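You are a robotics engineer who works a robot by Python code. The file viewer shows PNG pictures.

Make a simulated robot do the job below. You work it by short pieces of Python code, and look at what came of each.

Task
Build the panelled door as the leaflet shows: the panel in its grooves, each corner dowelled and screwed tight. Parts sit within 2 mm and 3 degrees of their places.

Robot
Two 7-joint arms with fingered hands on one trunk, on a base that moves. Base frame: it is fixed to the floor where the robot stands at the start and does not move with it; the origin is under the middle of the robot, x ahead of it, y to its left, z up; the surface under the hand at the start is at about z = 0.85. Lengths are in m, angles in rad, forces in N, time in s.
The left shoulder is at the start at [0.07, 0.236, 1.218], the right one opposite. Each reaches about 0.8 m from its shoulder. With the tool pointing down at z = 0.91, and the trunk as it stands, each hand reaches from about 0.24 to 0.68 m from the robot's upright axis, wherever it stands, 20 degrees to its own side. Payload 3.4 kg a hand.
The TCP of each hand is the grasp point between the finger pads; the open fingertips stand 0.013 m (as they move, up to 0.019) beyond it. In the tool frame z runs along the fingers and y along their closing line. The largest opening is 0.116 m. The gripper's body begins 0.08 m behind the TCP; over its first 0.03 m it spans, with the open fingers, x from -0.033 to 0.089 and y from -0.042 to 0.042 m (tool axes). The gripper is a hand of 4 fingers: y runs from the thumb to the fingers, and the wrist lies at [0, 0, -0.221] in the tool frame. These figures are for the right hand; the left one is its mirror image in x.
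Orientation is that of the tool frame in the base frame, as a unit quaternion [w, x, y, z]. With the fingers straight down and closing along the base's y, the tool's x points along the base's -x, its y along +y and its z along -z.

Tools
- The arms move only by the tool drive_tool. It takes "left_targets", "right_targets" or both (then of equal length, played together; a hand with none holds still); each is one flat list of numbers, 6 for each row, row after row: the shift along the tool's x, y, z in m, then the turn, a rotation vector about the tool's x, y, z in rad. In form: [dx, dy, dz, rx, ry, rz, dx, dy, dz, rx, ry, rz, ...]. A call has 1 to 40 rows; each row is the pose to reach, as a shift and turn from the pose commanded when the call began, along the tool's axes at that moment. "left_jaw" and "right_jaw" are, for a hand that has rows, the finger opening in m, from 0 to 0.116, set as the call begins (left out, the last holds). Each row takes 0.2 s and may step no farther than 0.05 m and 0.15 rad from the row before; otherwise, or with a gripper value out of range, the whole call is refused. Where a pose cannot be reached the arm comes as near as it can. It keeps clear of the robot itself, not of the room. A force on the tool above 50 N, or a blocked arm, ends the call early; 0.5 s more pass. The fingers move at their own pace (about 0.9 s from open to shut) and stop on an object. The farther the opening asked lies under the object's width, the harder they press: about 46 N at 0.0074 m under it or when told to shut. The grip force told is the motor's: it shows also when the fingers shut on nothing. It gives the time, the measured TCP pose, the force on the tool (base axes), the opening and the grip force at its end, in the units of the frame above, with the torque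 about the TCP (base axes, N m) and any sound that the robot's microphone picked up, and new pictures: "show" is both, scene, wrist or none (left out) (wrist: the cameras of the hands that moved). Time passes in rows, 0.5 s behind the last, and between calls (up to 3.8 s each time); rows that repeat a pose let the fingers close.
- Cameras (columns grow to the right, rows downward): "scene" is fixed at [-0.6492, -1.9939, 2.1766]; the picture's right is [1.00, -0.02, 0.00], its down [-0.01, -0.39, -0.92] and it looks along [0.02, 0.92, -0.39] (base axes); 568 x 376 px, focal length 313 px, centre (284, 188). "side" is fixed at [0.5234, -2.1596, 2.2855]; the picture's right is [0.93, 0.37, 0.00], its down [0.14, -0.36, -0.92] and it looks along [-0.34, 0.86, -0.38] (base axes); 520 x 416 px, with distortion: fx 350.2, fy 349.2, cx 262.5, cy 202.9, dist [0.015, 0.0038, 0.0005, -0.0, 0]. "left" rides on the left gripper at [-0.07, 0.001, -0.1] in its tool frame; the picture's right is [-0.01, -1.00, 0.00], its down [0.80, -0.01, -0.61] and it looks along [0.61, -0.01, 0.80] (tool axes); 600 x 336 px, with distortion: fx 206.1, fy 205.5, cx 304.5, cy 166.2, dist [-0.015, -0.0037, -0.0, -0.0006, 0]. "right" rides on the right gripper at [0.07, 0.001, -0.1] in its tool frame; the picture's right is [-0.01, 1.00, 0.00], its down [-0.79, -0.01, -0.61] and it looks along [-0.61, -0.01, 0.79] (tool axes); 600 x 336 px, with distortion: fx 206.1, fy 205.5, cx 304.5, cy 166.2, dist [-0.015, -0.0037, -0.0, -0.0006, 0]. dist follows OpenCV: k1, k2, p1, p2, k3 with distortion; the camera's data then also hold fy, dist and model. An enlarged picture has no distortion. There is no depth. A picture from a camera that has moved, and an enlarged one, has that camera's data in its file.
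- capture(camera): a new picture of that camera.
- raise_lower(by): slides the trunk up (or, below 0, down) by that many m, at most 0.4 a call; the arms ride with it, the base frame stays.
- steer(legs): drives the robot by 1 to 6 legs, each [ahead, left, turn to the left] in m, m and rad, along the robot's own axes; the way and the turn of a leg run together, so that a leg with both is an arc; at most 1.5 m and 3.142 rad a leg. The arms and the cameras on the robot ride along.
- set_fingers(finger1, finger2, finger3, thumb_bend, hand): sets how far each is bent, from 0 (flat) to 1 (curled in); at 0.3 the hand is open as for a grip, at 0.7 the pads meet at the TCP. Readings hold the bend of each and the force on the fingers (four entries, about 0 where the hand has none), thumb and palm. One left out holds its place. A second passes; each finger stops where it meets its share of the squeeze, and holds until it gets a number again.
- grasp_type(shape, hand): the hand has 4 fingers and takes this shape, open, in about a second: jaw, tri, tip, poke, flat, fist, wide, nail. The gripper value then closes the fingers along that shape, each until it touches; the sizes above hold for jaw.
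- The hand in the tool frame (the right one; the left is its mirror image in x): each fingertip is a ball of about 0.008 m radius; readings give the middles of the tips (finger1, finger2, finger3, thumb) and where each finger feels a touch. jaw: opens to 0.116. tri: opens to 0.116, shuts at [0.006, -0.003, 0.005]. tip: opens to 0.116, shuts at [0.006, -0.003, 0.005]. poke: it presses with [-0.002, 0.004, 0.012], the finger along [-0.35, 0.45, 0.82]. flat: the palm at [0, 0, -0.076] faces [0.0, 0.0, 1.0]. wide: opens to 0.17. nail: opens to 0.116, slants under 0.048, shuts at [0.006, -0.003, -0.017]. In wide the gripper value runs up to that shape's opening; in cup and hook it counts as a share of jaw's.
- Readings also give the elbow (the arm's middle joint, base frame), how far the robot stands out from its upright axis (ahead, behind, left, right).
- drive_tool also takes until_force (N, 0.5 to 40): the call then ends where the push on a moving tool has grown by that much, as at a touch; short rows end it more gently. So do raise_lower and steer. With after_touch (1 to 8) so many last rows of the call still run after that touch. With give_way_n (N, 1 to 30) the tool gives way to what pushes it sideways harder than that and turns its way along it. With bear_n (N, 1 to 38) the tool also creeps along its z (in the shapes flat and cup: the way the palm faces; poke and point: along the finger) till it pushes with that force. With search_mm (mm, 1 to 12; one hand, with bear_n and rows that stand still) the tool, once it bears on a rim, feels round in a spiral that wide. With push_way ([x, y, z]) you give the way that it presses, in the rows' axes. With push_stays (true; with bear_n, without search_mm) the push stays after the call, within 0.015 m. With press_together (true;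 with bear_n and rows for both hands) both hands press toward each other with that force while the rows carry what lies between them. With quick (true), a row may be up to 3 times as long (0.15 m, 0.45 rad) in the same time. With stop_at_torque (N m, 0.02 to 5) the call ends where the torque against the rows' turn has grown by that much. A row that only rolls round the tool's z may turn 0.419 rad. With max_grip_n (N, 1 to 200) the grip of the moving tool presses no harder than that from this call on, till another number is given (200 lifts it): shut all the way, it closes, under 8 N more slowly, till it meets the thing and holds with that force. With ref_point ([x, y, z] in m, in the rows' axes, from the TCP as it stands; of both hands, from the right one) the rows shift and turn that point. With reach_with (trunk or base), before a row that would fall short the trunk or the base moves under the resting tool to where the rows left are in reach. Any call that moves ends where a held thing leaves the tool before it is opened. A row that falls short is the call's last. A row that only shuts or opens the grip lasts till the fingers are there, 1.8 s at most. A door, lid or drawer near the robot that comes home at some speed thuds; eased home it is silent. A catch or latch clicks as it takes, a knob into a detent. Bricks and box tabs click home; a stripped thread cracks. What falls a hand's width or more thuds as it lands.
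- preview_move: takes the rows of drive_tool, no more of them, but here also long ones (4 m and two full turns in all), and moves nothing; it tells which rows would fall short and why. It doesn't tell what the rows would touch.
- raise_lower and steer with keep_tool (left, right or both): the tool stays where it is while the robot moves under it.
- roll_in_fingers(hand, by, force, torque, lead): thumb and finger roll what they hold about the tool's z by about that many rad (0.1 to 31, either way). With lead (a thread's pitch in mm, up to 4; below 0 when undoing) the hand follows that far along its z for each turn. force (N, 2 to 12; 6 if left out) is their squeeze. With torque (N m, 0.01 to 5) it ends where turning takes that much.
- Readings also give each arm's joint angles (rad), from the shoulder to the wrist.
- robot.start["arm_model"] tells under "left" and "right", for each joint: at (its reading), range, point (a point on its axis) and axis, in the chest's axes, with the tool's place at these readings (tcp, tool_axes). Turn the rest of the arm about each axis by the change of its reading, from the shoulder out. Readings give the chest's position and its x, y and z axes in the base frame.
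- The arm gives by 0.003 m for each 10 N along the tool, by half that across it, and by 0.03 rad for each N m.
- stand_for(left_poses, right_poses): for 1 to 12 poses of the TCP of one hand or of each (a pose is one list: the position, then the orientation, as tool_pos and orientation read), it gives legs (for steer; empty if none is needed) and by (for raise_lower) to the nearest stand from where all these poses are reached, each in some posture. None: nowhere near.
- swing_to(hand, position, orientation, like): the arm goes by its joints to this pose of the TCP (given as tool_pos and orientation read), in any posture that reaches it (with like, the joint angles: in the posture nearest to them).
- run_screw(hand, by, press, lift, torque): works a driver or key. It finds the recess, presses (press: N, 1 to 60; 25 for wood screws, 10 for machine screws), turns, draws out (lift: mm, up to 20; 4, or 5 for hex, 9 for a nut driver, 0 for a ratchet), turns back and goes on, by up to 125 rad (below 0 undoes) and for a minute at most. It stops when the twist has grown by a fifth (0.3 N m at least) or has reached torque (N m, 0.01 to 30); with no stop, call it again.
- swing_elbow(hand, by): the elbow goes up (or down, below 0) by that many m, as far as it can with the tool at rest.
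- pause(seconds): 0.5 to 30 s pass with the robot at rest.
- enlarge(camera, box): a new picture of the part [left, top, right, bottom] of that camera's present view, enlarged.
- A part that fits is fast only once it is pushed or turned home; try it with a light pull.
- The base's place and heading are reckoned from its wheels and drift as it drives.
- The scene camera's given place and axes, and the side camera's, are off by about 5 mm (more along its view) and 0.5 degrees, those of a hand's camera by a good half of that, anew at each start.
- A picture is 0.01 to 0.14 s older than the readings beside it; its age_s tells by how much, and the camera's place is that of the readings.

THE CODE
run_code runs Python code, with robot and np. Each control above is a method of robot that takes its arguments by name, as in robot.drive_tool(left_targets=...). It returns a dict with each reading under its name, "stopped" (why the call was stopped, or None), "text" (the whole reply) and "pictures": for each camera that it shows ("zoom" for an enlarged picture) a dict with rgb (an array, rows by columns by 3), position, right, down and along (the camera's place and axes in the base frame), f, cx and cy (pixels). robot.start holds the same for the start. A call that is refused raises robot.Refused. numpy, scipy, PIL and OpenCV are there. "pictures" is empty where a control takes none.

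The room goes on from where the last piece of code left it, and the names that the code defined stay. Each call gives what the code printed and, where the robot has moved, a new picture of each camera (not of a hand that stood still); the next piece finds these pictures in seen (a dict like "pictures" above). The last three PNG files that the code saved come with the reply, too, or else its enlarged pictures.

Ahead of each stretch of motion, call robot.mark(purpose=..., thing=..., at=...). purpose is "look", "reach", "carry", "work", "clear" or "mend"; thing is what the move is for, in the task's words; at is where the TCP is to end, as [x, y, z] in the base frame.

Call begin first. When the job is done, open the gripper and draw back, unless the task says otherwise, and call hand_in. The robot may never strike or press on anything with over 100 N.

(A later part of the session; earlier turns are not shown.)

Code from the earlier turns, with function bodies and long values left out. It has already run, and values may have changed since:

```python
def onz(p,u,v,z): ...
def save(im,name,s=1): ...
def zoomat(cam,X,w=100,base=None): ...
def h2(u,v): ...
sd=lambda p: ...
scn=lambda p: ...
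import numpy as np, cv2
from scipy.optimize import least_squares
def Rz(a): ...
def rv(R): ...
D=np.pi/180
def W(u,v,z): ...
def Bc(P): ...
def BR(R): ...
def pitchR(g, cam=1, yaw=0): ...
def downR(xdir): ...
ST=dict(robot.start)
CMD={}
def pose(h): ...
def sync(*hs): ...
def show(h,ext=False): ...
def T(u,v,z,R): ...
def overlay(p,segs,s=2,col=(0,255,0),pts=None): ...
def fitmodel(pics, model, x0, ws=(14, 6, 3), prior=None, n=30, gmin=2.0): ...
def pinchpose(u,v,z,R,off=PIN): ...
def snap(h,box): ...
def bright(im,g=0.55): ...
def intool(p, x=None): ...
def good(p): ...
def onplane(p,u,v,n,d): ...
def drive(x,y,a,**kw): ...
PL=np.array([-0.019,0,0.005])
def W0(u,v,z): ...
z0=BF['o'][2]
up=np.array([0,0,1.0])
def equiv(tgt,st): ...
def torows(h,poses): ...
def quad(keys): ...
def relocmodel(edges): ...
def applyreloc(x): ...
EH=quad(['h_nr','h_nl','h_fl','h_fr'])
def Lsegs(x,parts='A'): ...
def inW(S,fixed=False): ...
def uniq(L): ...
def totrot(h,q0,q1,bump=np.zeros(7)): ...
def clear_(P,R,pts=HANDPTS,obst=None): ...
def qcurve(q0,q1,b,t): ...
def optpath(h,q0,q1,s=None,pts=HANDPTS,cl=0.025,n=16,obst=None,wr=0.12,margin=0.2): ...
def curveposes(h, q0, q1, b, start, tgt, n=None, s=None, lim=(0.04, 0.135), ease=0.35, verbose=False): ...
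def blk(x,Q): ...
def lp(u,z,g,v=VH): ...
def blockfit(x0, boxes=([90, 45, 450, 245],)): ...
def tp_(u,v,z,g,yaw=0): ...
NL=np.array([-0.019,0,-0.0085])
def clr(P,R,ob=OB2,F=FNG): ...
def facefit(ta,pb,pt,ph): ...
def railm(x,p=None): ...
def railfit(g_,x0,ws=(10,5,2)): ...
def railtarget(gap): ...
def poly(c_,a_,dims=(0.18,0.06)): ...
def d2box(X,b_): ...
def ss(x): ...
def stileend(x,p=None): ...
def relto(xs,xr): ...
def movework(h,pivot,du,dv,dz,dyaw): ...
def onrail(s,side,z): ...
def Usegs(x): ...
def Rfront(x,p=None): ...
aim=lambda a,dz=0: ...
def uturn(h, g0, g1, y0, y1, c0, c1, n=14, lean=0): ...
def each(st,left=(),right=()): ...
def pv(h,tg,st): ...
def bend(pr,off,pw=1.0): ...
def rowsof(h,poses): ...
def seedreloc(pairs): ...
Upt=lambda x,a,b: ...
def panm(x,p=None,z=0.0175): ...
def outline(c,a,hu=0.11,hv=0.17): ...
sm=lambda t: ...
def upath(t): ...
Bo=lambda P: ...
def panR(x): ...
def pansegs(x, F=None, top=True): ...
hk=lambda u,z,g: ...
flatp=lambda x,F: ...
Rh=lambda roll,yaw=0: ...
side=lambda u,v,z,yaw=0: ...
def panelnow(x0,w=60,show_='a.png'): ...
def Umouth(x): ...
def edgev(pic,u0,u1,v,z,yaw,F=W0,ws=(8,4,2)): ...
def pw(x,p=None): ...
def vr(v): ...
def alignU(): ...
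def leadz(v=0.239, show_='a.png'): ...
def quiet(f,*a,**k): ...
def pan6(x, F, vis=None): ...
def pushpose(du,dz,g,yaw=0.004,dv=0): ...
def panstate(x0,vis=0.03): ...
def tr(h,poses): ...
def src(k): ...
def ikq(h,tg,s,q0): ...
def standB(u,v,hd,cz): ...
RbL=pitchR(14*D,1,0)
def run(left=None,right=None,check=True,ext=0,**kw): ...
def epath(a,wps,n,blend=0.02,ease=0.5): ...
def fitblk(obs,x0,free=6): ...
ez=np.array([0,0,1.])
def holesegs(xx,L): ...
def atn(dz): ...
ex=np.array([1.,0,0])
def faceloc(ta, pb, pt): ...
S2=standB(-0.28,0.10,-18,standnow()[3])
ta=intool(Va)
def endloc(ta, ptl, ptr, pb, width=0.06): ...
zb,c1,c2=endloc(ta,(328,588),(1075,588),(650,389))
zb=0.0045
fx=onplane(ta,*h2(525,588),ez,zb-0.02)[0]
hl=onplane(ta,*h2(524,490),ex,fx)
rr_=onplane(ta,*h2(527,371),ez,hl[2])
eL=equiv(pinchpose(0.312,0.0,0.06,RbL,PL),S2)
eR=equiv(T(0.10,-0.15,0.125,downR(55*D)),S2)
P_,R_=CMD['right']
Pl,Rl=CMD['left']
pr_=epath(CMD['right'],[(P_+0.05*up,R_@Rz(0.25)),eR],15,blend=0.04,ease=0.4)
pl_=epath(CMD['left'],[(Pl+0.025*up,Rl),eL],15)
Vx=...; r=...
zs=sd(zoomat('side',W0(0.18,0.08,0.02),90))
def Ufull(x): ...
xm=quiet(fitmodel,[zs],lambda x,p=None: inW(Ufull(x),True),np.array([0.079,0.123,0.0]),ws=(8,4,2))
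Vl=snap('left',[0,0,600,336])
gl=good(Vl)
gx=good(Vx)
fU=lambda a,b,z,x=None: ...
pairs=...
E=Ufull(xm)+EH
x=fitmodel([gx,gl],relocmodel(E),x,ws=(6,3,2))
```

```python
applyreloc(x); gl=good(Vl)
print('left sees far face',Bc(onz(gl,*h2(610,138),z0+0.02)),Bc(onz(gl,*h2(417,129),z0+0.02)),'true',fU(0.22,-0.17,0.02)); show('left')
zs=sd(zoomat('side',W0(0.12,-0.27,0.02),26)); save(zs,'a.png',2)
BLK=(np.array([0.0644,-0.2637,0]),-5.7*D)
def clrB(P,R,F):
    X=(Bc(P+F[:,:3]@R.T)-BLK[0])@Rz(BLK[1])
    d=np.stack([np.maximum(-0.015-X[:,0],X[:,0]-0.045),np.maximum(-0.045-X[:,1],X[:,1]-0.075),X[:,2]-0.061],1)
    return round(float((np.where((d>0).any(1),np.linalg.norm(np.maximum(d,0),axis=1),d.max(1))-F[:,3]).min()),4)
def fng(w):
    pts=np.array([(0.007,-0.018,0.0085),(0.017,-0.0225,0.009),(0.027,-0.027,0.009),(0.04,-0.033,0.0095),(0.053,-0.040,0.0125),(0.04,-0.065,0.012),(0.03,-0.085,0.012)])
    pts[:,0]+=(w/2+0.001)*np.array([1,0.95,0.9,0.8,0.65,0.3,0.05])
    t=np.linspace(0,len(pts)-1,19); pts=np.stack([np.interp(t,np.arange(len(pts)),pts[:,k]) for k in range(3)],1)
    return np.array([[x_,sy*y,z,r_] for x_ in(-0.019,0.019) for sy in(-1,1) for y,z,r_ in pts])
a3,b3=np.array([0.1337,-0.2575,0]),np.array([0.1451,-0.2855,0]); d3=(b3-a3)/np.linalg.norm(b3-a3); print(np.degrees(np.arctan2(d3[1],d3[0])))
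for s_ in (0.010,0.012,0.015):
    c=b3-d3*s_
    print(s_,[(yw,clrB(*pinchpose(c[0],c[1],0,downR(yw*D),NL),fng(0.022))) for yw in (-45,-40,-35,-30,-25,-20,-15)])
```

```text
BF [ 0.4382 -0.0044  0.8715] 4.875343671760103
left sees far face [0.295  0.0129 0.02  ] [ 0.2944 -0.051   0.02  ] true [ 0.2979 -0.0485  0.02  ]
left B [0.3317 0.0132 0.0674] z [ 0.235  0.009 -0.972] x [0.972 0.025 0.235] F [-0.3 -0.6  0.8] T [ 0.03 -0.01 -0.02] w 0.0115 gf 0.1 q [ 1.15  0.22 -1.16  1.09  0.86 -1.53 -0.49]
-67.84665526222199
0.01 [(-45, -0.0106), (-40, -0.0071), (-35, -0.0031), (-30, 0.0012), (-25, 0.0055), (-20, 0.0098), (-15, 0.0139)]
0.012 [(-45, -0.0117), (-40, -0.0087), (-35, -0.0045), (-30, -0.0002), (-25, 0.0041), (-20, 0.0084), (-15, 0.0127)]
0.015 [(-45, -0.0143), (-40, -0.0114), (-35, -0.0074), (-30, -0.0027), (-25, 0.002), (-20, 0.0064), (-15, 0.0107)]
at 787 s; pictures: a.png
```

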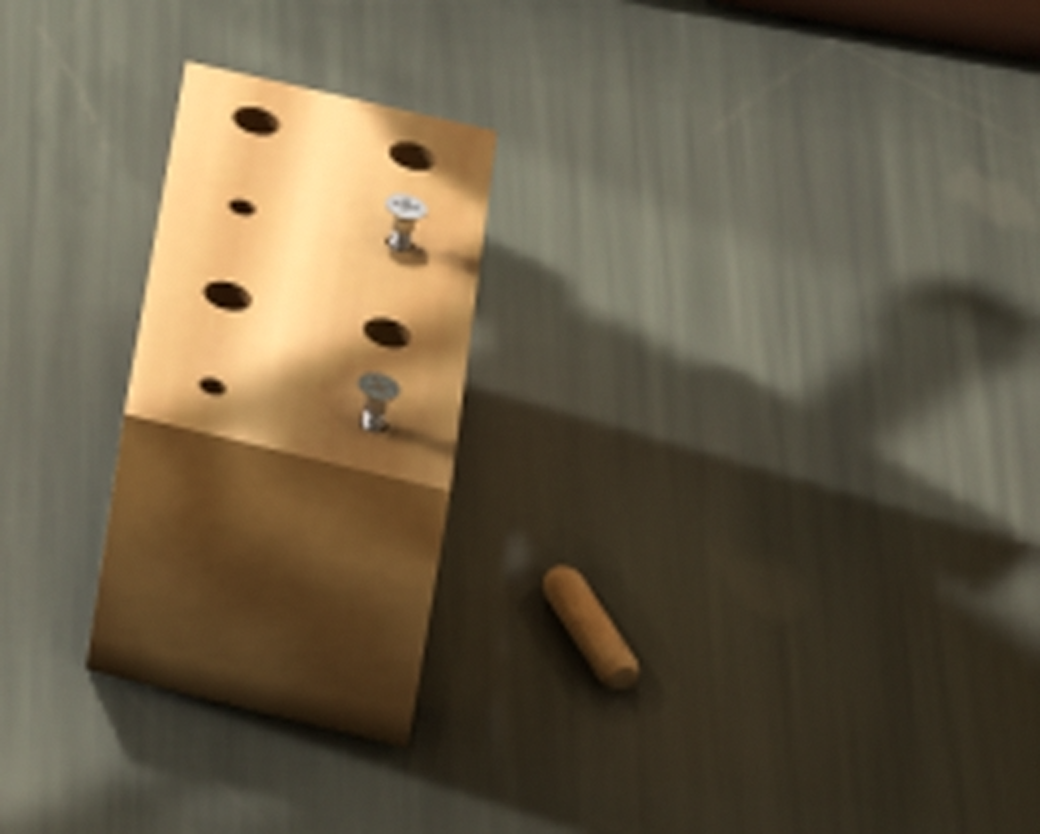

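```python
sync(); c3=(a3+b3)/2; R3=downR(-19*D)
P_,R_=CMD['right']
wp=[pinchpose(0.155,-0.23,0.10,downR(5*D),NL),pinchpose(c3[0]+0.008,c3[1],0.055,R3,NL),pinchpose(c3[0]+0.003,c3[1],0.016,R3,NL)]
pr_=epath(CMD['right'],wp,14,blend=0.025,ease=0.5); torows('right',pr_)
print([clrB(P,R,fng(0.024)) for P,R in pr_])
bsR=pinchpose(0.2947+0.0115,-0.004,0.0105,pitchR(14*D,1,-0.01),PL)
pl_=epath(CMD['left'],[pinchpose(0.310,-0.004,0.025,pitchR(14*D,1,-0.01),PL),bsR],14,blend=0.008)
robot.mark(purpose='reach',thing='fourth dowel',at=[float(x) for x in pinchpose(c3[0],c3[1],0,R3,NL)[0]])
r=run(left=pl_,right=pr_,ext=1)
Va=snap('right',[205,135,405,247]); ta=intool(Va); save(bright(Va,0.6),'a.png',2); save(zoomat('side',W0(0.14,-0.27,0.04),40),'b.png',2)
```

```text
right max step 0.02 0.127
[0.072, 0.0682, 0.0648, 0.0619, 0.0574, 0.0525, 0.0506, 0.0515, 0.0476, 0.0402, 0.0318, 0.024, 0.0141, 0.0102]
left B [ 0.3241 -0.0045  0.0202] z [ 0.242 -0.003 -0.97 ] x [ 0.97  -0.006  0.242] F [ 2.6 -0.2  0.3] T [ 0.01 -0.02 -0.01] w 0.0119 gf 0.0 q [ 1.09  0.16 -1.2   1.01  0.8  -1.42 -0.5 ]
   tips [[-0.0179, 0.0142, 0.0049], [0.0188, 0.014, 0.005], [0.0191, -0.0146, 0.0055], [-0.0191, -0.0141, 0.0054]] bend [0.66, 0.66, 0.66, 0.66] ff [0.4, 0.0, 0.0, 0.1, 1.8, 0.1]
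   err mm [ 0.6 -0.3  0.3] rot [-0.002 -0.     0.003]
right B [ 0.1597 -0.2781  0.0091] z [ 0.  0. -1.] x [ 0.947 -0.322  0.   ] F [ 0.3 -0.7  0. ] T [-0.01  0.02 -0.01] w 0.0242 gf 0.1 q [ 0.94  0.68 -1.08  1.4   1.09 -1.54  2.22]
   tips [[0.0194, 0.0202, -0.0167], [-0.019, 0.02, -0.0169], [-0.0195, -0.0196, -0.0173], [0.0187, -0.0196, -0.0173]] bend [0.66, 0.66, 0.66, 0.48] ff [0.0, 0.0, 0.0, 0.1, 0.0, 0.0]
   err mm [-0.6 -0.5  1.6] rot [0.    0.    0.004]
t 791.5 stopped: None | stops so far: 1, the hardest at 51 N
at 791 s; pictures: scene, right, left, side, a.png, b.png
```

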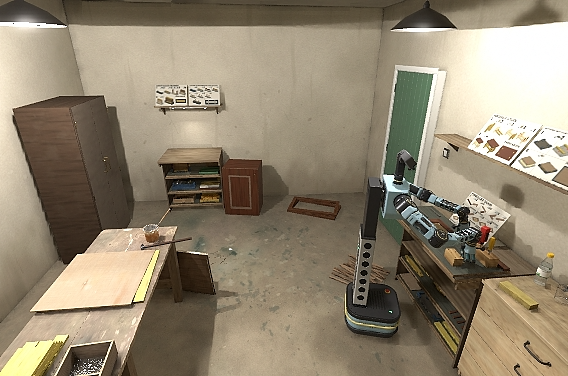

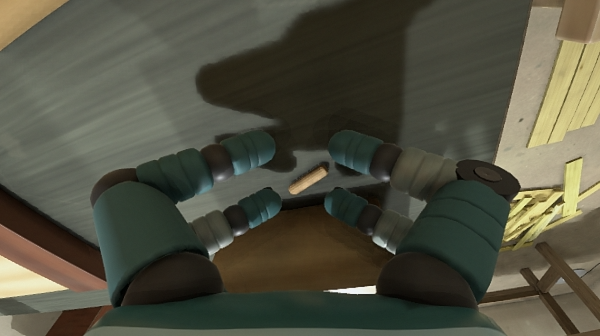

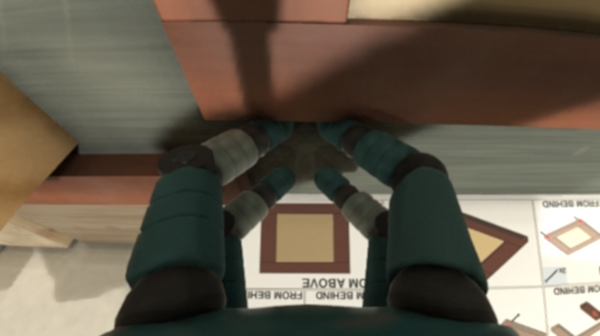

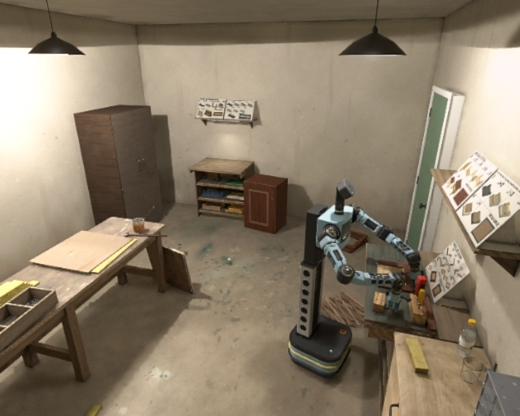

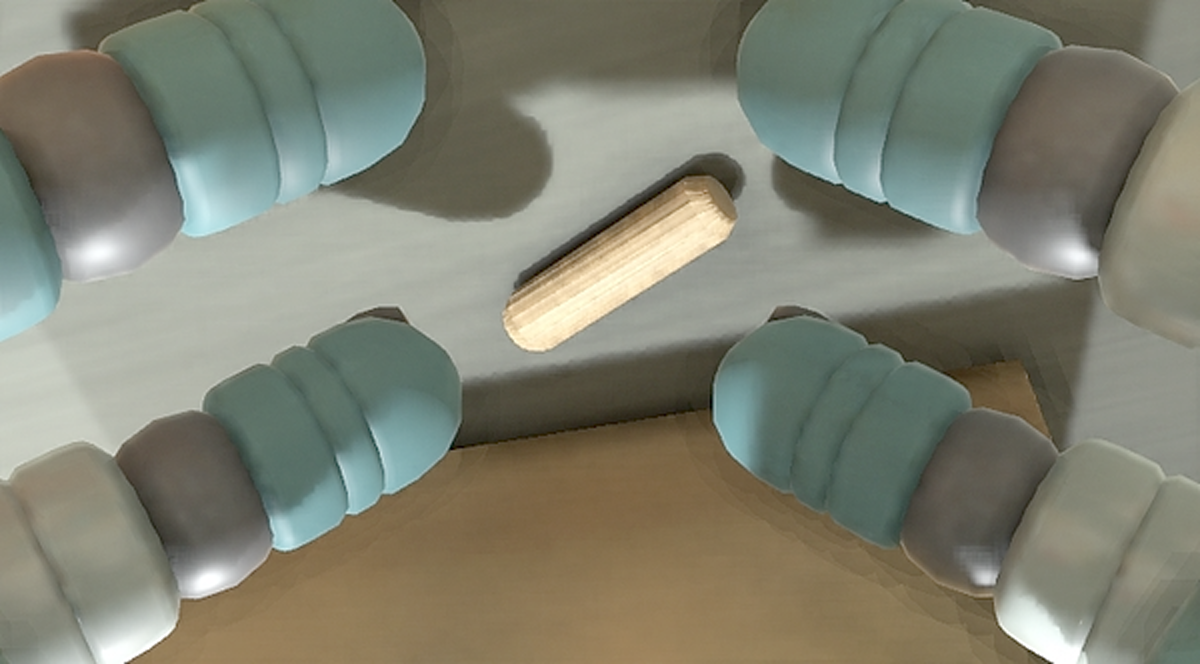

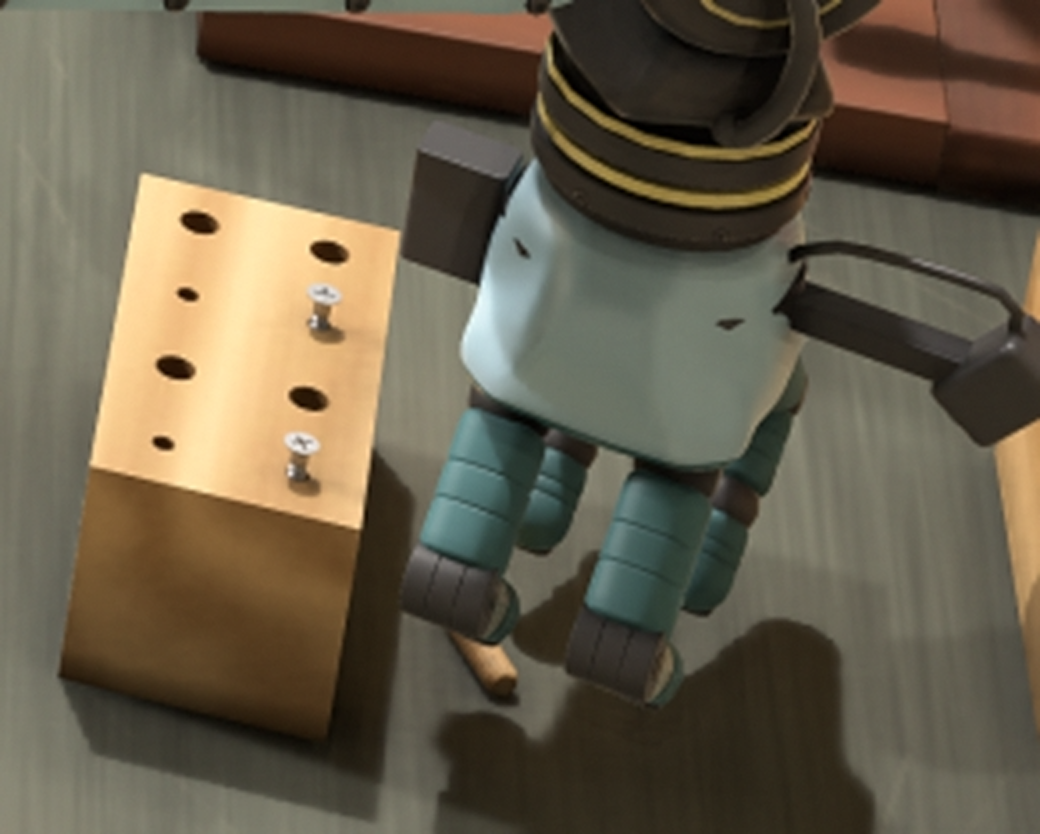

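```python
zb=0.0095
e_r=onplane(ta,*h2(717,201),ez,zb-0.004); e_f=onplane(ta,*h2(522,328),ez,zb-0.004); print(e_r,e_f,np.linalg.norm(e_r-e_f),np.degrees(np.arctan2(*(e_r-e_f)[1::-1])))
k1=onplane(ta,*h2(455,449),ez,zb); k2=onplane(ta,*h2(1018,361),ez,zb); print(k1,k2)
P_,R_=pose('right'); K1,K2=Bc(P_+R_@k1),Bc(P_+R_@k2); print(K1,K2,np.degrees(np.arctan2(*(K1-K2)[1::-1]))-90)
BLK=(np.r_[K2[:2],0]-Rz(-5.7*D)@np.array([0.045,-0.045,0]),-5.7*D); print(BLK)
cm=(e_r+e_f)/2; C3=Bc(P_+R_@cm); print(cm,C3)
print([(yw,clrB(*pinchpose(C3[0],C3[1],0,downR(yw*D),NL),fng(0.024))) for yw in (-30,-27,-24,-21,-19)])
```

```text
[-0.0116  0.0144  0.0055] [-0.031  -0.0081  0.0055] 0.029708436176253215 49.18235451745619
[-0.0578 -0.0186  0.0095] [-0.0411  0.055   0.0095]
[ 0.1109 -0.2419 -0.0004] [ 0.1031 -0.317  -0.0004] -5.955128728397625
(array([ 0.0628, -0.2677,  0.    ]), -0.09948376736367678)
[-0.0213  0.0032  0.0055] [ 0.1385 -0.2743  0.0036]
[(-30, -0.003), (-27, -0.0001), (-24, 0.0028), (-21, 0.0057), (-19, 0.0075)]
at 791 s; pictures: none, as the robot has not moved
```

```python
P_,R_=CMD['right']; Rn=R_@Rz(2*D); c0=P_+R_@np.array([cm[0],cm[1],-0.0085])
r=run(right=[atn(0.005),atn(0.010),atn(0.015),atn(0.0215)],until_force=3.5,ext=1); print(ST.get('right_touch'))
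Vb=snap('right',[255,165,355,231]); tb=intool(Vb); save(bright(Vb,0.6),'a.png',2)
```

```text
right B [ 0.1574 -0.2787 -0.01  ] z [-0.001 -0.006 -1.   ] x [ 0.933 -0.36   0.001] F [ 0.2 -0.1  1. ] T [0.   0.04 0.  ] w 0.0242 gf 0.1 q [ 0.91  0.67 -1.09  1.38  1.06 -1.51  2.25]
   tips [[0.0194, 0.0202, -0.0167], [-0.0193, 0.0204, -0.0183], [-0.0179, -0.0201, -0.0179], [0.0187, -0.0196, -0.0173]] bend [0.66, 0.66, 0.67, 0.48] ff [0.1, 0.0, 0.1, 0.0, 0.6, 0.0]
   err mm [0.5 1.8 4. ] rot [-0.006  0.001 -0.002]
t 793.3 stopped: stopped in row 4 (right hand): the force on the tool changed by as much as was asked; the commanded pose now lies on the row's line, as far along as the tool got | stops so far: 1, the hardest at 51 N
[None, None, None, [0.0202, -0.0179, -0.0077]]
at 793 s; pictures: scene, right, side, a.png
```

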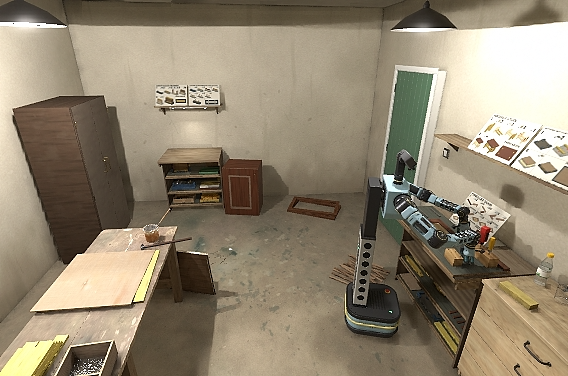

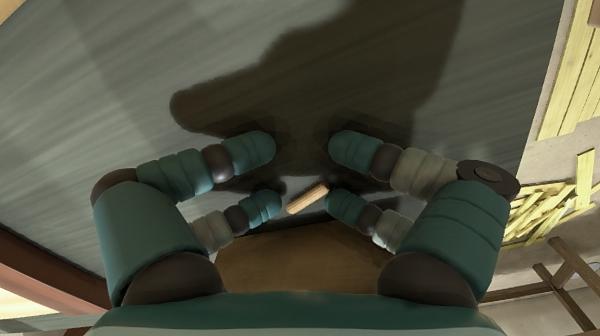

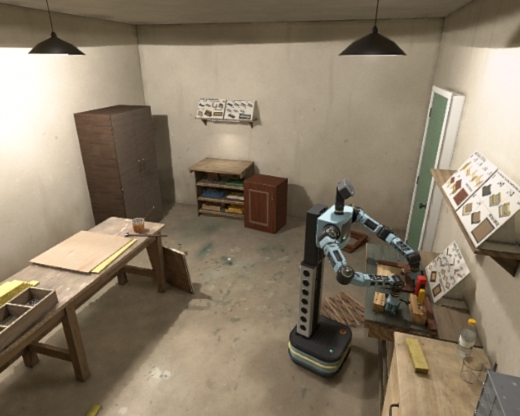

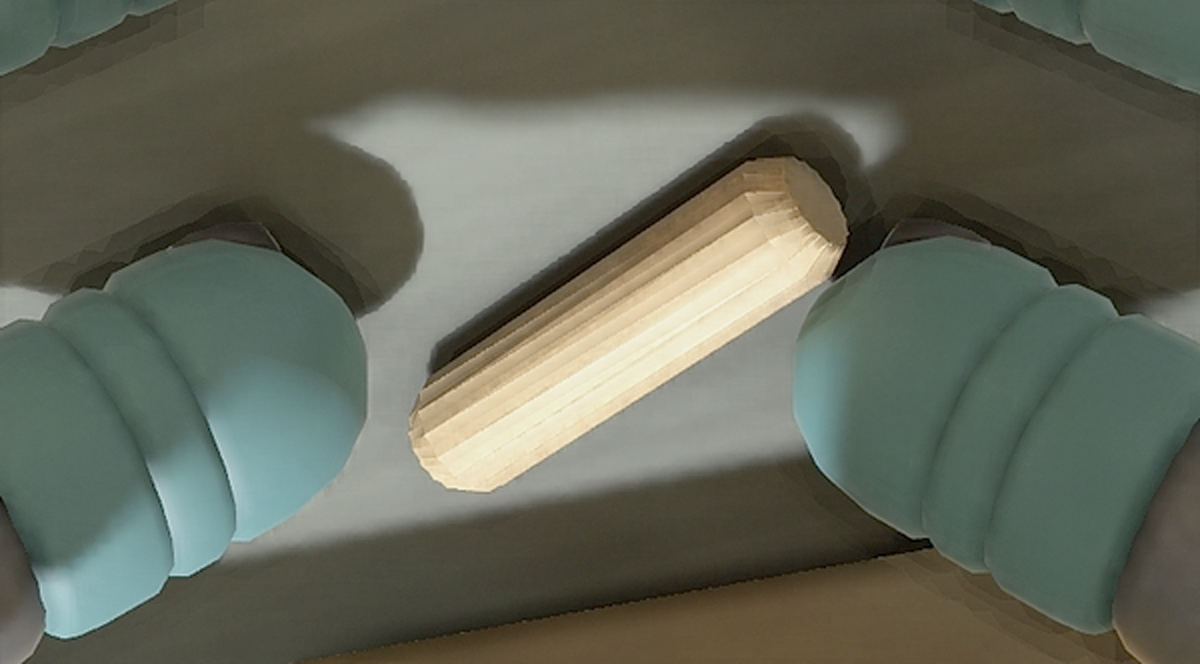

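```python
e_r=onplane(tb,*h2(817,203),ez,-0.0122); e_f=onplane(tb,*h2(440,450),ez,-0.0122); print(e_r,e_f,(e_r+e_f)/2)
P_,R_=CMD['right']
r=run(right=[(P_+R_@[0,0.0012,0],R_)]*8,right_jaw=0.0,max_grip_n=11,bear_n=1.5,ext=1); print(ST.get('right_touch'))
Vc=snap('right',[255,165,355,231]); save(bright(Vc,0.6),'a.png',2)
```

```text
[-0.0097  0.0139 -0.0122] [-0.0311 -0.009  -0.0122] [-0.0204  0.0025 -0.0122]
right B [ 0.156  -0.2798 -0.0077] z [-0.003 -0.005 -1.   ] x [ 0.933 -0.36  -0.001] F [0.9 1.5 2. ] T [ 0.01  0.03 -0.04] w 0.0 gf 11.2 q [ 0.91  0.67 -1.09  1.38  1.06 -1.51  2.25]
   tips [[0.019, 0.0058, -0.0182], [-0.0189, 0.0075, -0.018], [-0.0193, -0.0074, -0.0177], [0.0189, -0.0051, -0.0181]] bend [0.76, 0.76, 0.76, 0.55] ff [0.0, 7.0, 7.4, 0.0, 0.0, 0.0]
   err mm [-1.   0.   2.3] rot [ 0.     0.002 -0.   ]
t 795.5 stopped: None | stops so far: 1, the hardest at 51 N
[None, [-0.0178, 0.0024, -0.0122], [-0.019, -0.0025, -0.0113], None]
at 796 s; pictures: scene, right, side, a.png
```

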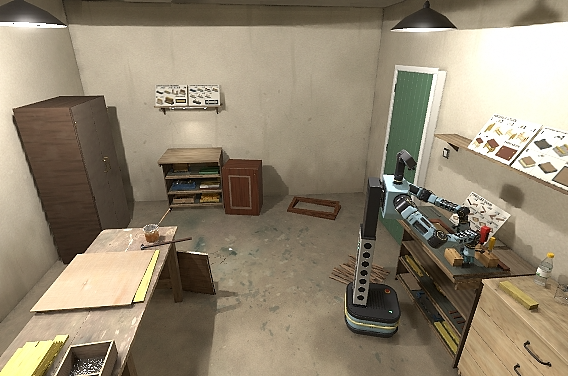

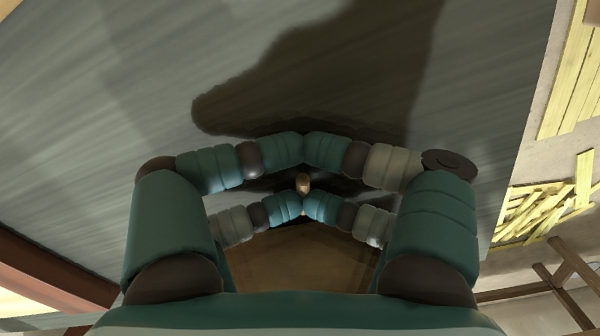

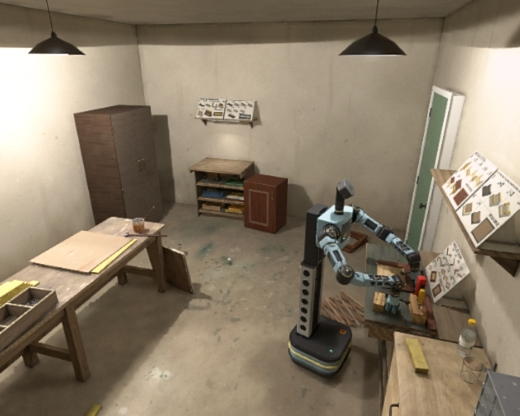

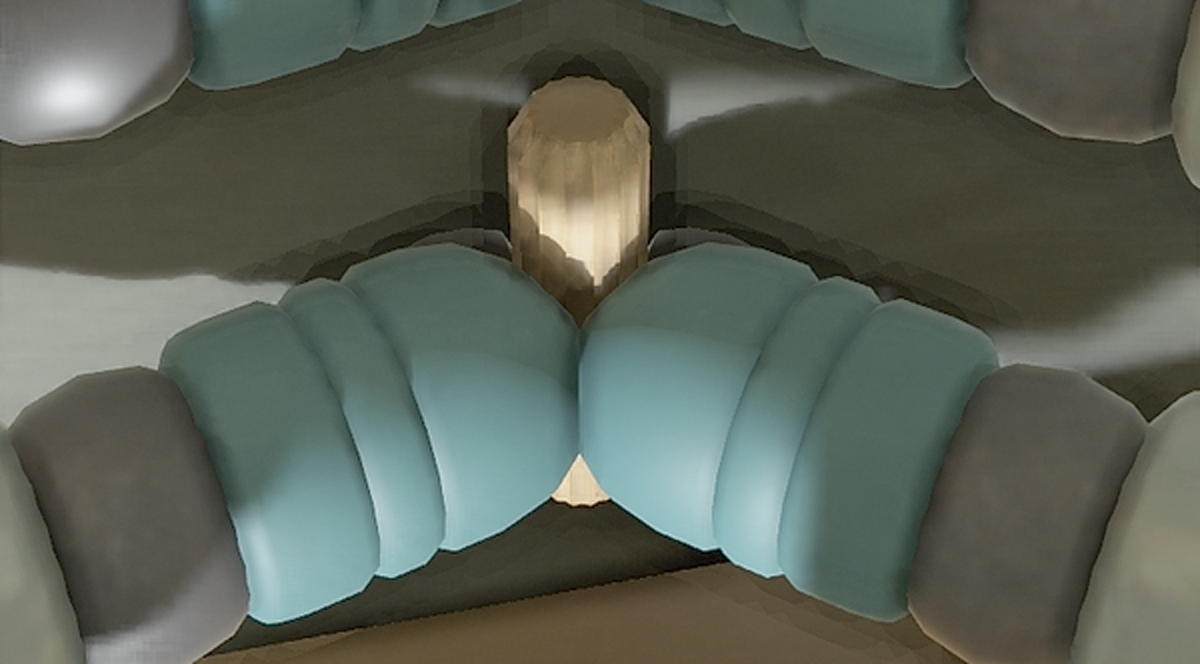

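```python
zs=sd(zoomat('side',W0(0.25,-0.22,0.10),44)); zc=scn(zoomat('scene',W0(0.25,-0.22,0.10),44)); save(zs,'a.png',2); save(zc,'b.png',2)
```

```text
at 796 s; pictures: a.png, b.png
```

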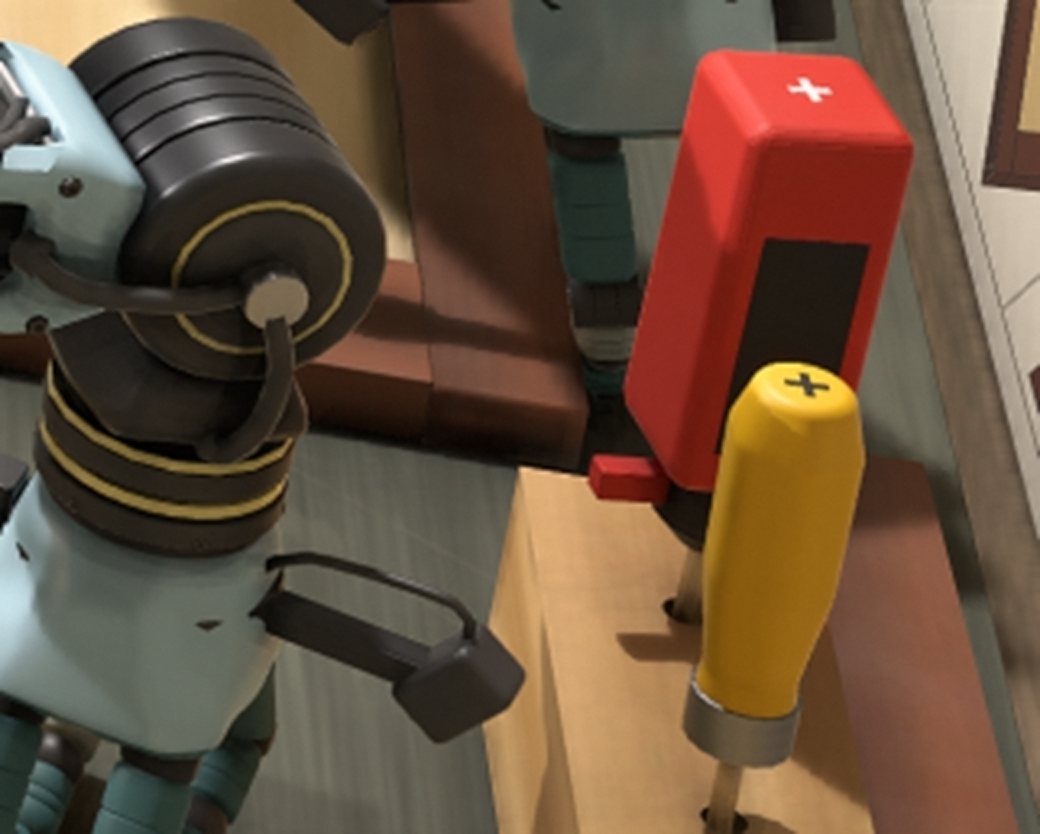

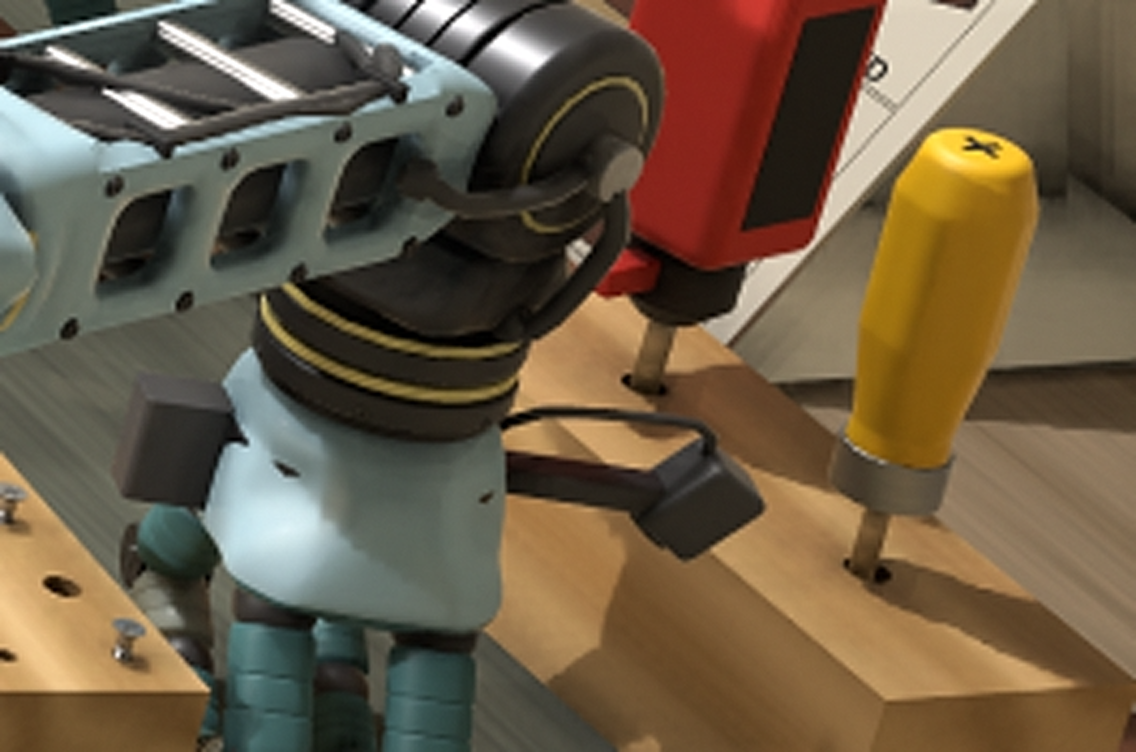

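```python
P_,R_=CMD['right']; p0=Bc(P_+R_@NL); y0=np.arctan2(BR(R_)[1,0],BR(R_)[0,0]); zc_=p0[2]; print(p0,np.degrees(y0))
yU=xm[2]; HR=fU(0,-0.125,0.01); print(HR)
WPS=[(0.141,-0.245,-15),(0.143,-0.185,-3),(0.135,-0.138,22),(0.105,-0.126,60),(0.068,-0.130,100),(0.046,-0.118,145),(0.040,-0.075,180),(HR[0]-0.029,HR[1]-0.001,180+yU/D)]
wp=[pinchpose(u_,v_,zc_,downR(y_*D),NL) for u_,v_,y_ in WPS]
ps=epath(CMD['right'],wp,33,blend=0.025,ease=0.1); torows('right',ps)
OB4={'rail':(0.078,0.30,-0.0485,0.293,0.02),'holder':(0.263,0.333,-0.345,-0.155,0.07)}
camL=pose('left')[0]+pose('left')[1]@np.array([-0.07,0,-0.1]); F0=np.vstack([fng(0.0),[[-0.034,0,-0.011,0.004]]])
for P,R in ps[::2]+[ps[-1]]:
    cam=P+R@np.array([0.07,0,-0.1]); print(Bc(P+R@NL),'blk',clrB(P,R,F0),clr(P,R,OB4,F0),'cam-trigger',np.linalg.norm(cam-W(0.268,-0.213,0.1)).round(3),'cam-cam',np.linalg.norm(cam-camL).round(3))
print(robot.preview_move(right_targets=rowsof('right',ps))['text'][:200])
```

```text
[ 0.1383 -0.2729  0.0008] -21.08713297375282
[ 0.0785 -0.0005  0.01  ]
right max step 0.034 0.119
[ 0.1405 -0.2455  0.0008] blk 0.0088 {'rail': 0.133, 'holder': 0.059} cam-trigger 0.07 cam-cam 0.265
[ 0.1423 -0.1891  0.0008] blk 0.0114 {'rail': 0.075, 'holder': 0.069} cam-trigger 0.042 cam-cam 0.191
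[ 0.1386 -0.1618  0.0008] blk 0.0177 {'rail': 0.043, 'holder': 0.066} cam-trigger 0.078 cam-cam 0.144
[ 0.1341 -0.1398  0.0008] blk 0.0273 {'rail': 0.017, 'holder': 0.061} cam-trigger 0.119 cam-cam 0.104
[ 0.1238 -0.1344  0.0008] blk 0.0314 {'rail': 0.011, 'holder': 0.065} cam-trigger 0.149 cam-cam 0.087
[ 0.1134 -0.1302  0.0008] blk 0.0372 {'rail': 0.009, 'holder': 0.074} cam-trigger 0.178 cam-cam 0.085
[ 0.1029 -0.1267  0.0008] blk 0.0448 {'rail': 0.011, 'holder': 0.089} cam-trigger 0.206 cam-cam 0.098
[ 0.0903 -0.1286  0.0008] blk 0.0473 {'rail': 0.027, 'holder': 0.109} cam-trigger 0.231 cam-cam 0.125
[ 0.0778 -0.1298  0.0008] blk 0.0448 {'rail': 0.033, 'holder': 0.121} cam-trigger 0.256 cam-cam 0.157
[ 0.0669 -0.1295  0.0008] blk 0.0447 {'rail': 0.022, 'holder': 0.136} cam-trigger 0.279 cam-cam 0.189
[ 0.0607 -0.1268  0.0008] blk 0.0439 {'rail': 0.011, 'holder': 0.15} cam-trigger 0.298 cam-cam 0.215
[ 0.0542 -0.1231  0.0008] blk 0.0412 {'rail': 0.005, 'holder': 0.168} cam-trigger 0.314 cam-cam 0.24
[ 0.0474 -0.1184  0.0008] blk 0.038 {'rail': 0.017, 'holder': 0.187} cam-trigger 0.327 cam-cam 0.262
[ 0.0448 -0.1048  0.0008] blk 0.0373 {'rail': 0.006, 'holder': 0.205} cam-trigger 0.337 cam-cam 0.276
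[ 0.0427 -0.0892  0.0008] blk 0.0424 {'rail': 0.015, 'holder': 0.211} cam-trigger 0.343 cam-cam 0.284
[ 0.0415 -0.0663  0.0008] blk 0.0607 {'rail': 0.024, 'holder': 0.213} cam-trigger 0.349 cam-cam 0.286
[ 0.0495 -0.0015  0.0008] blk 0.1241 {'rail': 0.01, 'holder': 0.224} cam-trigger 0.374 cam-cam 0.271
[ 0.0495 -0.0015  0.0008] blk 0.1241 {'rail': 0.01, 'holder': 0.224} cam-trigger 0.374 cam-cam 0.271
right hand would fall short: row 28, 29, 30, 31, 32, 33 (row 28: the arm would meet the robot's body; short by 0.002 m and 2.182 rad; another posture of the arm reaches the last pose; with reach_with
at 796 s; pictures: scene, side
```

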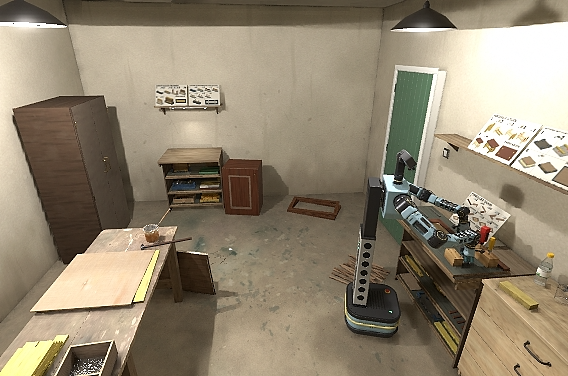

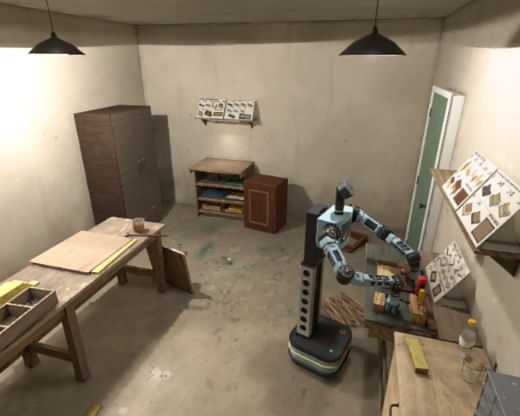

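```python
def rowsof(h,poses):
    P0,R0=CMD[h]; out=[]; last=np.zeros(3)
    for P,R in poses:
        w=rv(R0.T@R); a_=np.linalg.norm(w)
        if a_>1e-6:
            w2=w*(1-2*np.pi/a_)
            if np.linalg.norm(w2-last)<np.linalg.norm(w-last): w=w2
        last=w; out+=list(R0.T@(P-P0))+list(w)
    return [float(x) for x in out]
WPS=[(0.141,-0.245,-15),(0.143,-0.19,-3),(0.136,-0.146,22),(0.105,-0.136,60),(0.066,-0.140,100),(0.042,-0.128,145),(0.038,-0.08,180),(HR[0]-0.029,HR[1]-0.001,180+yU/D)]
wp=[pinchpose(u_,v_,zc_,downR(y_*D),NL) for u_,v_,y_ in WPS]
ps=epath(CMD['right'],wp,33,blend=0.025,ease=0.25); torows('right',ps)
print(min(clrB(P,R,F0) for P,R in ps),[clr(P,R,OB4,F0)['rail'] for P,R in ps])
robot.mark(purpose='carry',thing='fourth dowel to the right rail',at=[float(x) for x in ps[-1][0]])
r=run(right=ps,bear_n=2,ext=1); print(ST.get('right_touch'))
Va=snap('right',[245,165,365,255]); ta=intool(Va); save(bright(Va,0.6),'a.png',2)
```

```text
right max step 0.03 0.128
0.0082 [0.138, 0.112, 0.087, 0.07, 0.056, 0.042, 0.029, 0.022, 0.02, 0.018, 0.017, 0.017, 0.019, 0.027, 0.037, 0.043, 0.042, 0.036, 0.03, 0.024, 0.018, 0.014, 0.015, 0.022, 0.022, 0.014, 0.011, 0.015, 0.021, 0.026, 0.021, 0.014, 0.01]
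right B [ 0.0293 -0.0023 -0.009 ] z [ 0.004  0.004 -1.   ] x [-1.     0.015 -0.004] F [-0.5 -0.9  2.1] T [-0.   -0.03 -0.01] w 0.0 gf 11.0 q [ 1.02  0.38 -1.6   1.92  1.01 -1.53 -0.28]
   tips [[0.0191, 0.0058, -0.0187], [-0.0189, 0.0075, -0.018], [-0.0193, -0.0074, -0.0177], [0.0186, -0.0059, -0.0193]] bend [0.77, 0.76, 0.76, 0.55] ff [0.0, 9.6, 11.0, 0.0, 0.1, 0.0]
   err mm [-1.2 -1.  -1.3] rot [ 0.004 -0.004 -0.002]
t 802.7 stopped: None | stops so far: 1, the hardest at 51 N
[None, [-0.0153, 0.0036, -0.0112], [-0.0172, -0.0029, -0.011], None]
at 803 s; pictures: scene, right, side, a.png
```

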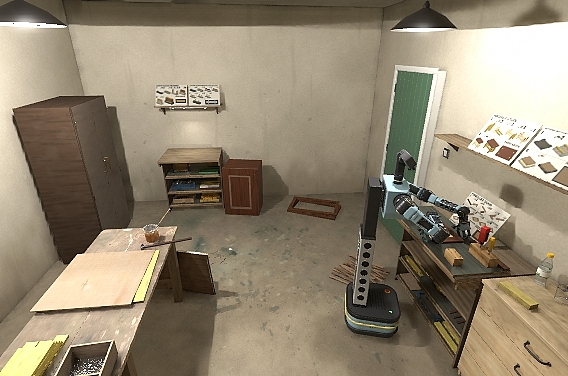

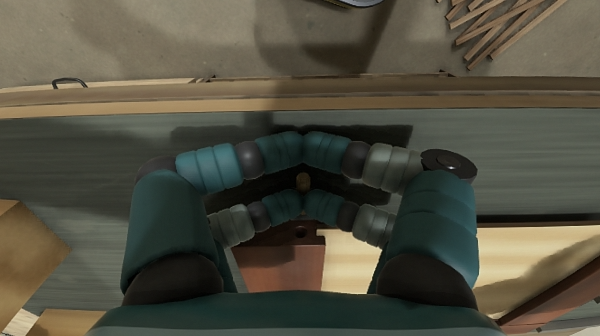

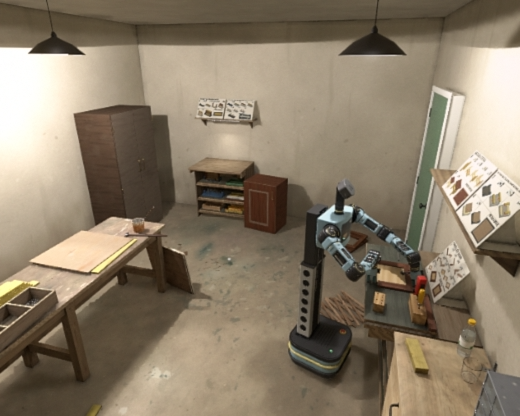

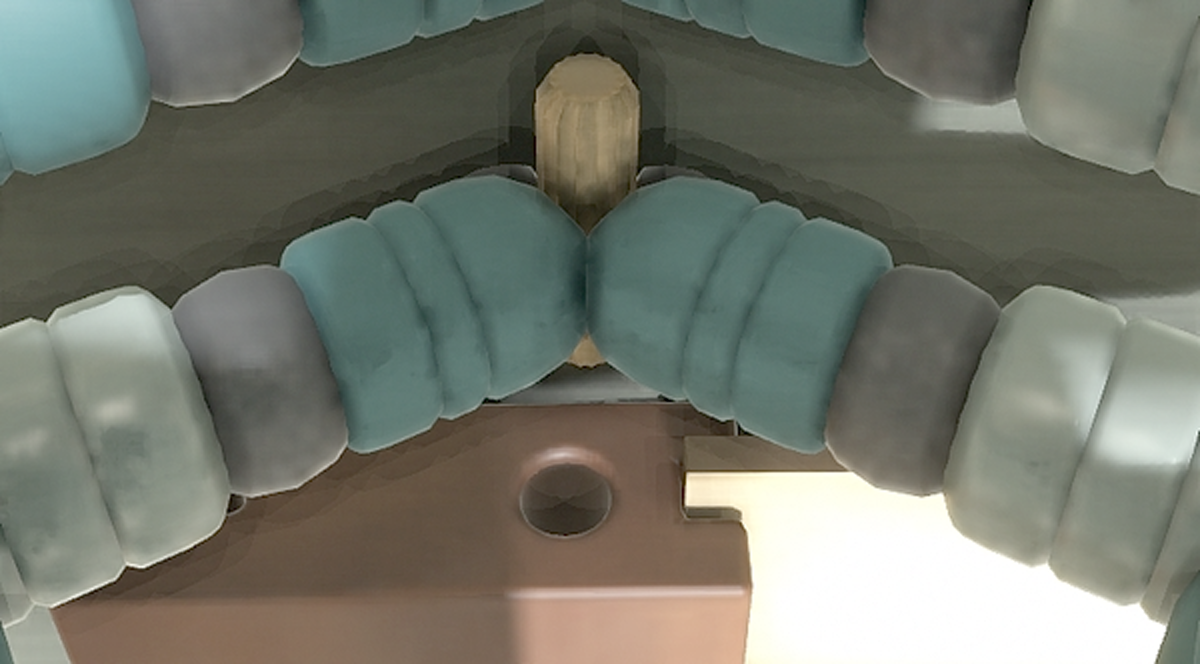

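```python
zb=-0.0071
fb=onplane(ta,*h2(565,404),ez,zb); hl=onplane(ta,*h2(565,497),ex,fb[0]); rr_=onplane(ta,*h2(587,78),ez,zb-0.004); fr=onplane(ta,*h2(586,335),ez,zb-0.0045)
print('face',fb,'hole',hl,'rear',rr_,'front',fr,'edge',onplane(ta,*h2(100,603),ez,zb-0.02),onplane(ta,*h2(740,593),ez,zb-0.02))
gap=(rr_[0]-0.030)-fb[0]; dy=hl[1]-fr[1]; print('gap',gap,'dy',dy)
assert 0.008<gap<0.02 and abs(dy)<0.004
P_,R_=CMD['right']; g1=gap-0.005
wp=[(-g1*0.5,dy*0.6,0),(-g1,dy,0),(-g1,dy,-0.004),(-g1-0.0005,dy,-0.0068),(-g1-0.0025,dy,-0.0068),(-g1-0.0055,dy,-0.0068),(-g1-0.009,dy,-0.0068),(-g1-0.0125,dy,-0.0068),(-g1-0.0145,dy,-0.0068)]
robot.mark(purpose='work',thing='fourth dowel into the right rail',at=[float(x) for x in P_+R_@wp[-1]])
r=run(right=[(P_+R_@w,R_) for w in wp],ext=1); show('left',1); print(ST.get('right_touch'))
Va=snap('right',[255,155,355,240]); ta=intool(Va); save(bright(Va,0.6),'a.png',2)
```

```text
face [-0.048  -0.0021 -0.0071] hole [-0.048  -0.0019 -0.0175] rear [-0.0033  0.0004 -0.0111] front [-0.0326  0.0001 -0.0116] edge [-0.0494 -0.0424 -0.0271] [-0.0481  0.0134 -0.0271]
gap 0.014685508547248455 dy -0.00203296298702793
right B [ 0.0509 -0.0045 -0.0019] z [ 0.006  0.006 -1.   ] x [-1.     0.011 -0.006] F [-9.3 -0.2  2.6] T [-0.01 -0.14  0.04] w 0.0 gf 11.0 q [ 1.05  0.36 -1.57  1.86  1.04 -1.53 -0.34]
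   tips [[0.0191, 0.0058, -0.0187], [-0.0189, 0.0075, -0.018], [-0.0193, -0.0074, -0.0177], [0.0186, -0.0059, -0.0193]] bend [0.77, 0.76, 0.76, 0.55] ff [0.0, 10.2, 11.3, 0.0, 0.0, 0.0]
   err mm [-2.5  0.2  0.2] rot [ 0.002 -0.002  0.004]
t 805.1 stopped: None | stops so far: 1, the hardest at 51 N
left B [ 0.3236 -0.0021  0.0203] z [ 0.246 -0.005 -0.969] x [ 0.969 -0.006  0.246] F [6.  0.6 0.7] T [ 0.02 -0.02 -0.02] w 0.0118 gf 0.0 q [ 1.09  0.16 -1.2   1.    0.8  -1.41 -0.51]
   tips [[-0.0192, 0.0141, 0.0046], [0.0188, 0.014, 0.005], [0.0191, -0.0146, 0.0055], [-0.018, -0.0144, 0.0044]] bend [0.66, 0.66, 0.66, 0.66] ff [2.3, 0.1, 0.0, 0.0, 3.3, 0.0]
[None, [-0.0192, 0.0037, -0.0103], [-0.0166, -0.0029, -0.011], None]
at 805 s; pictures: scene, right, side, a.png
```

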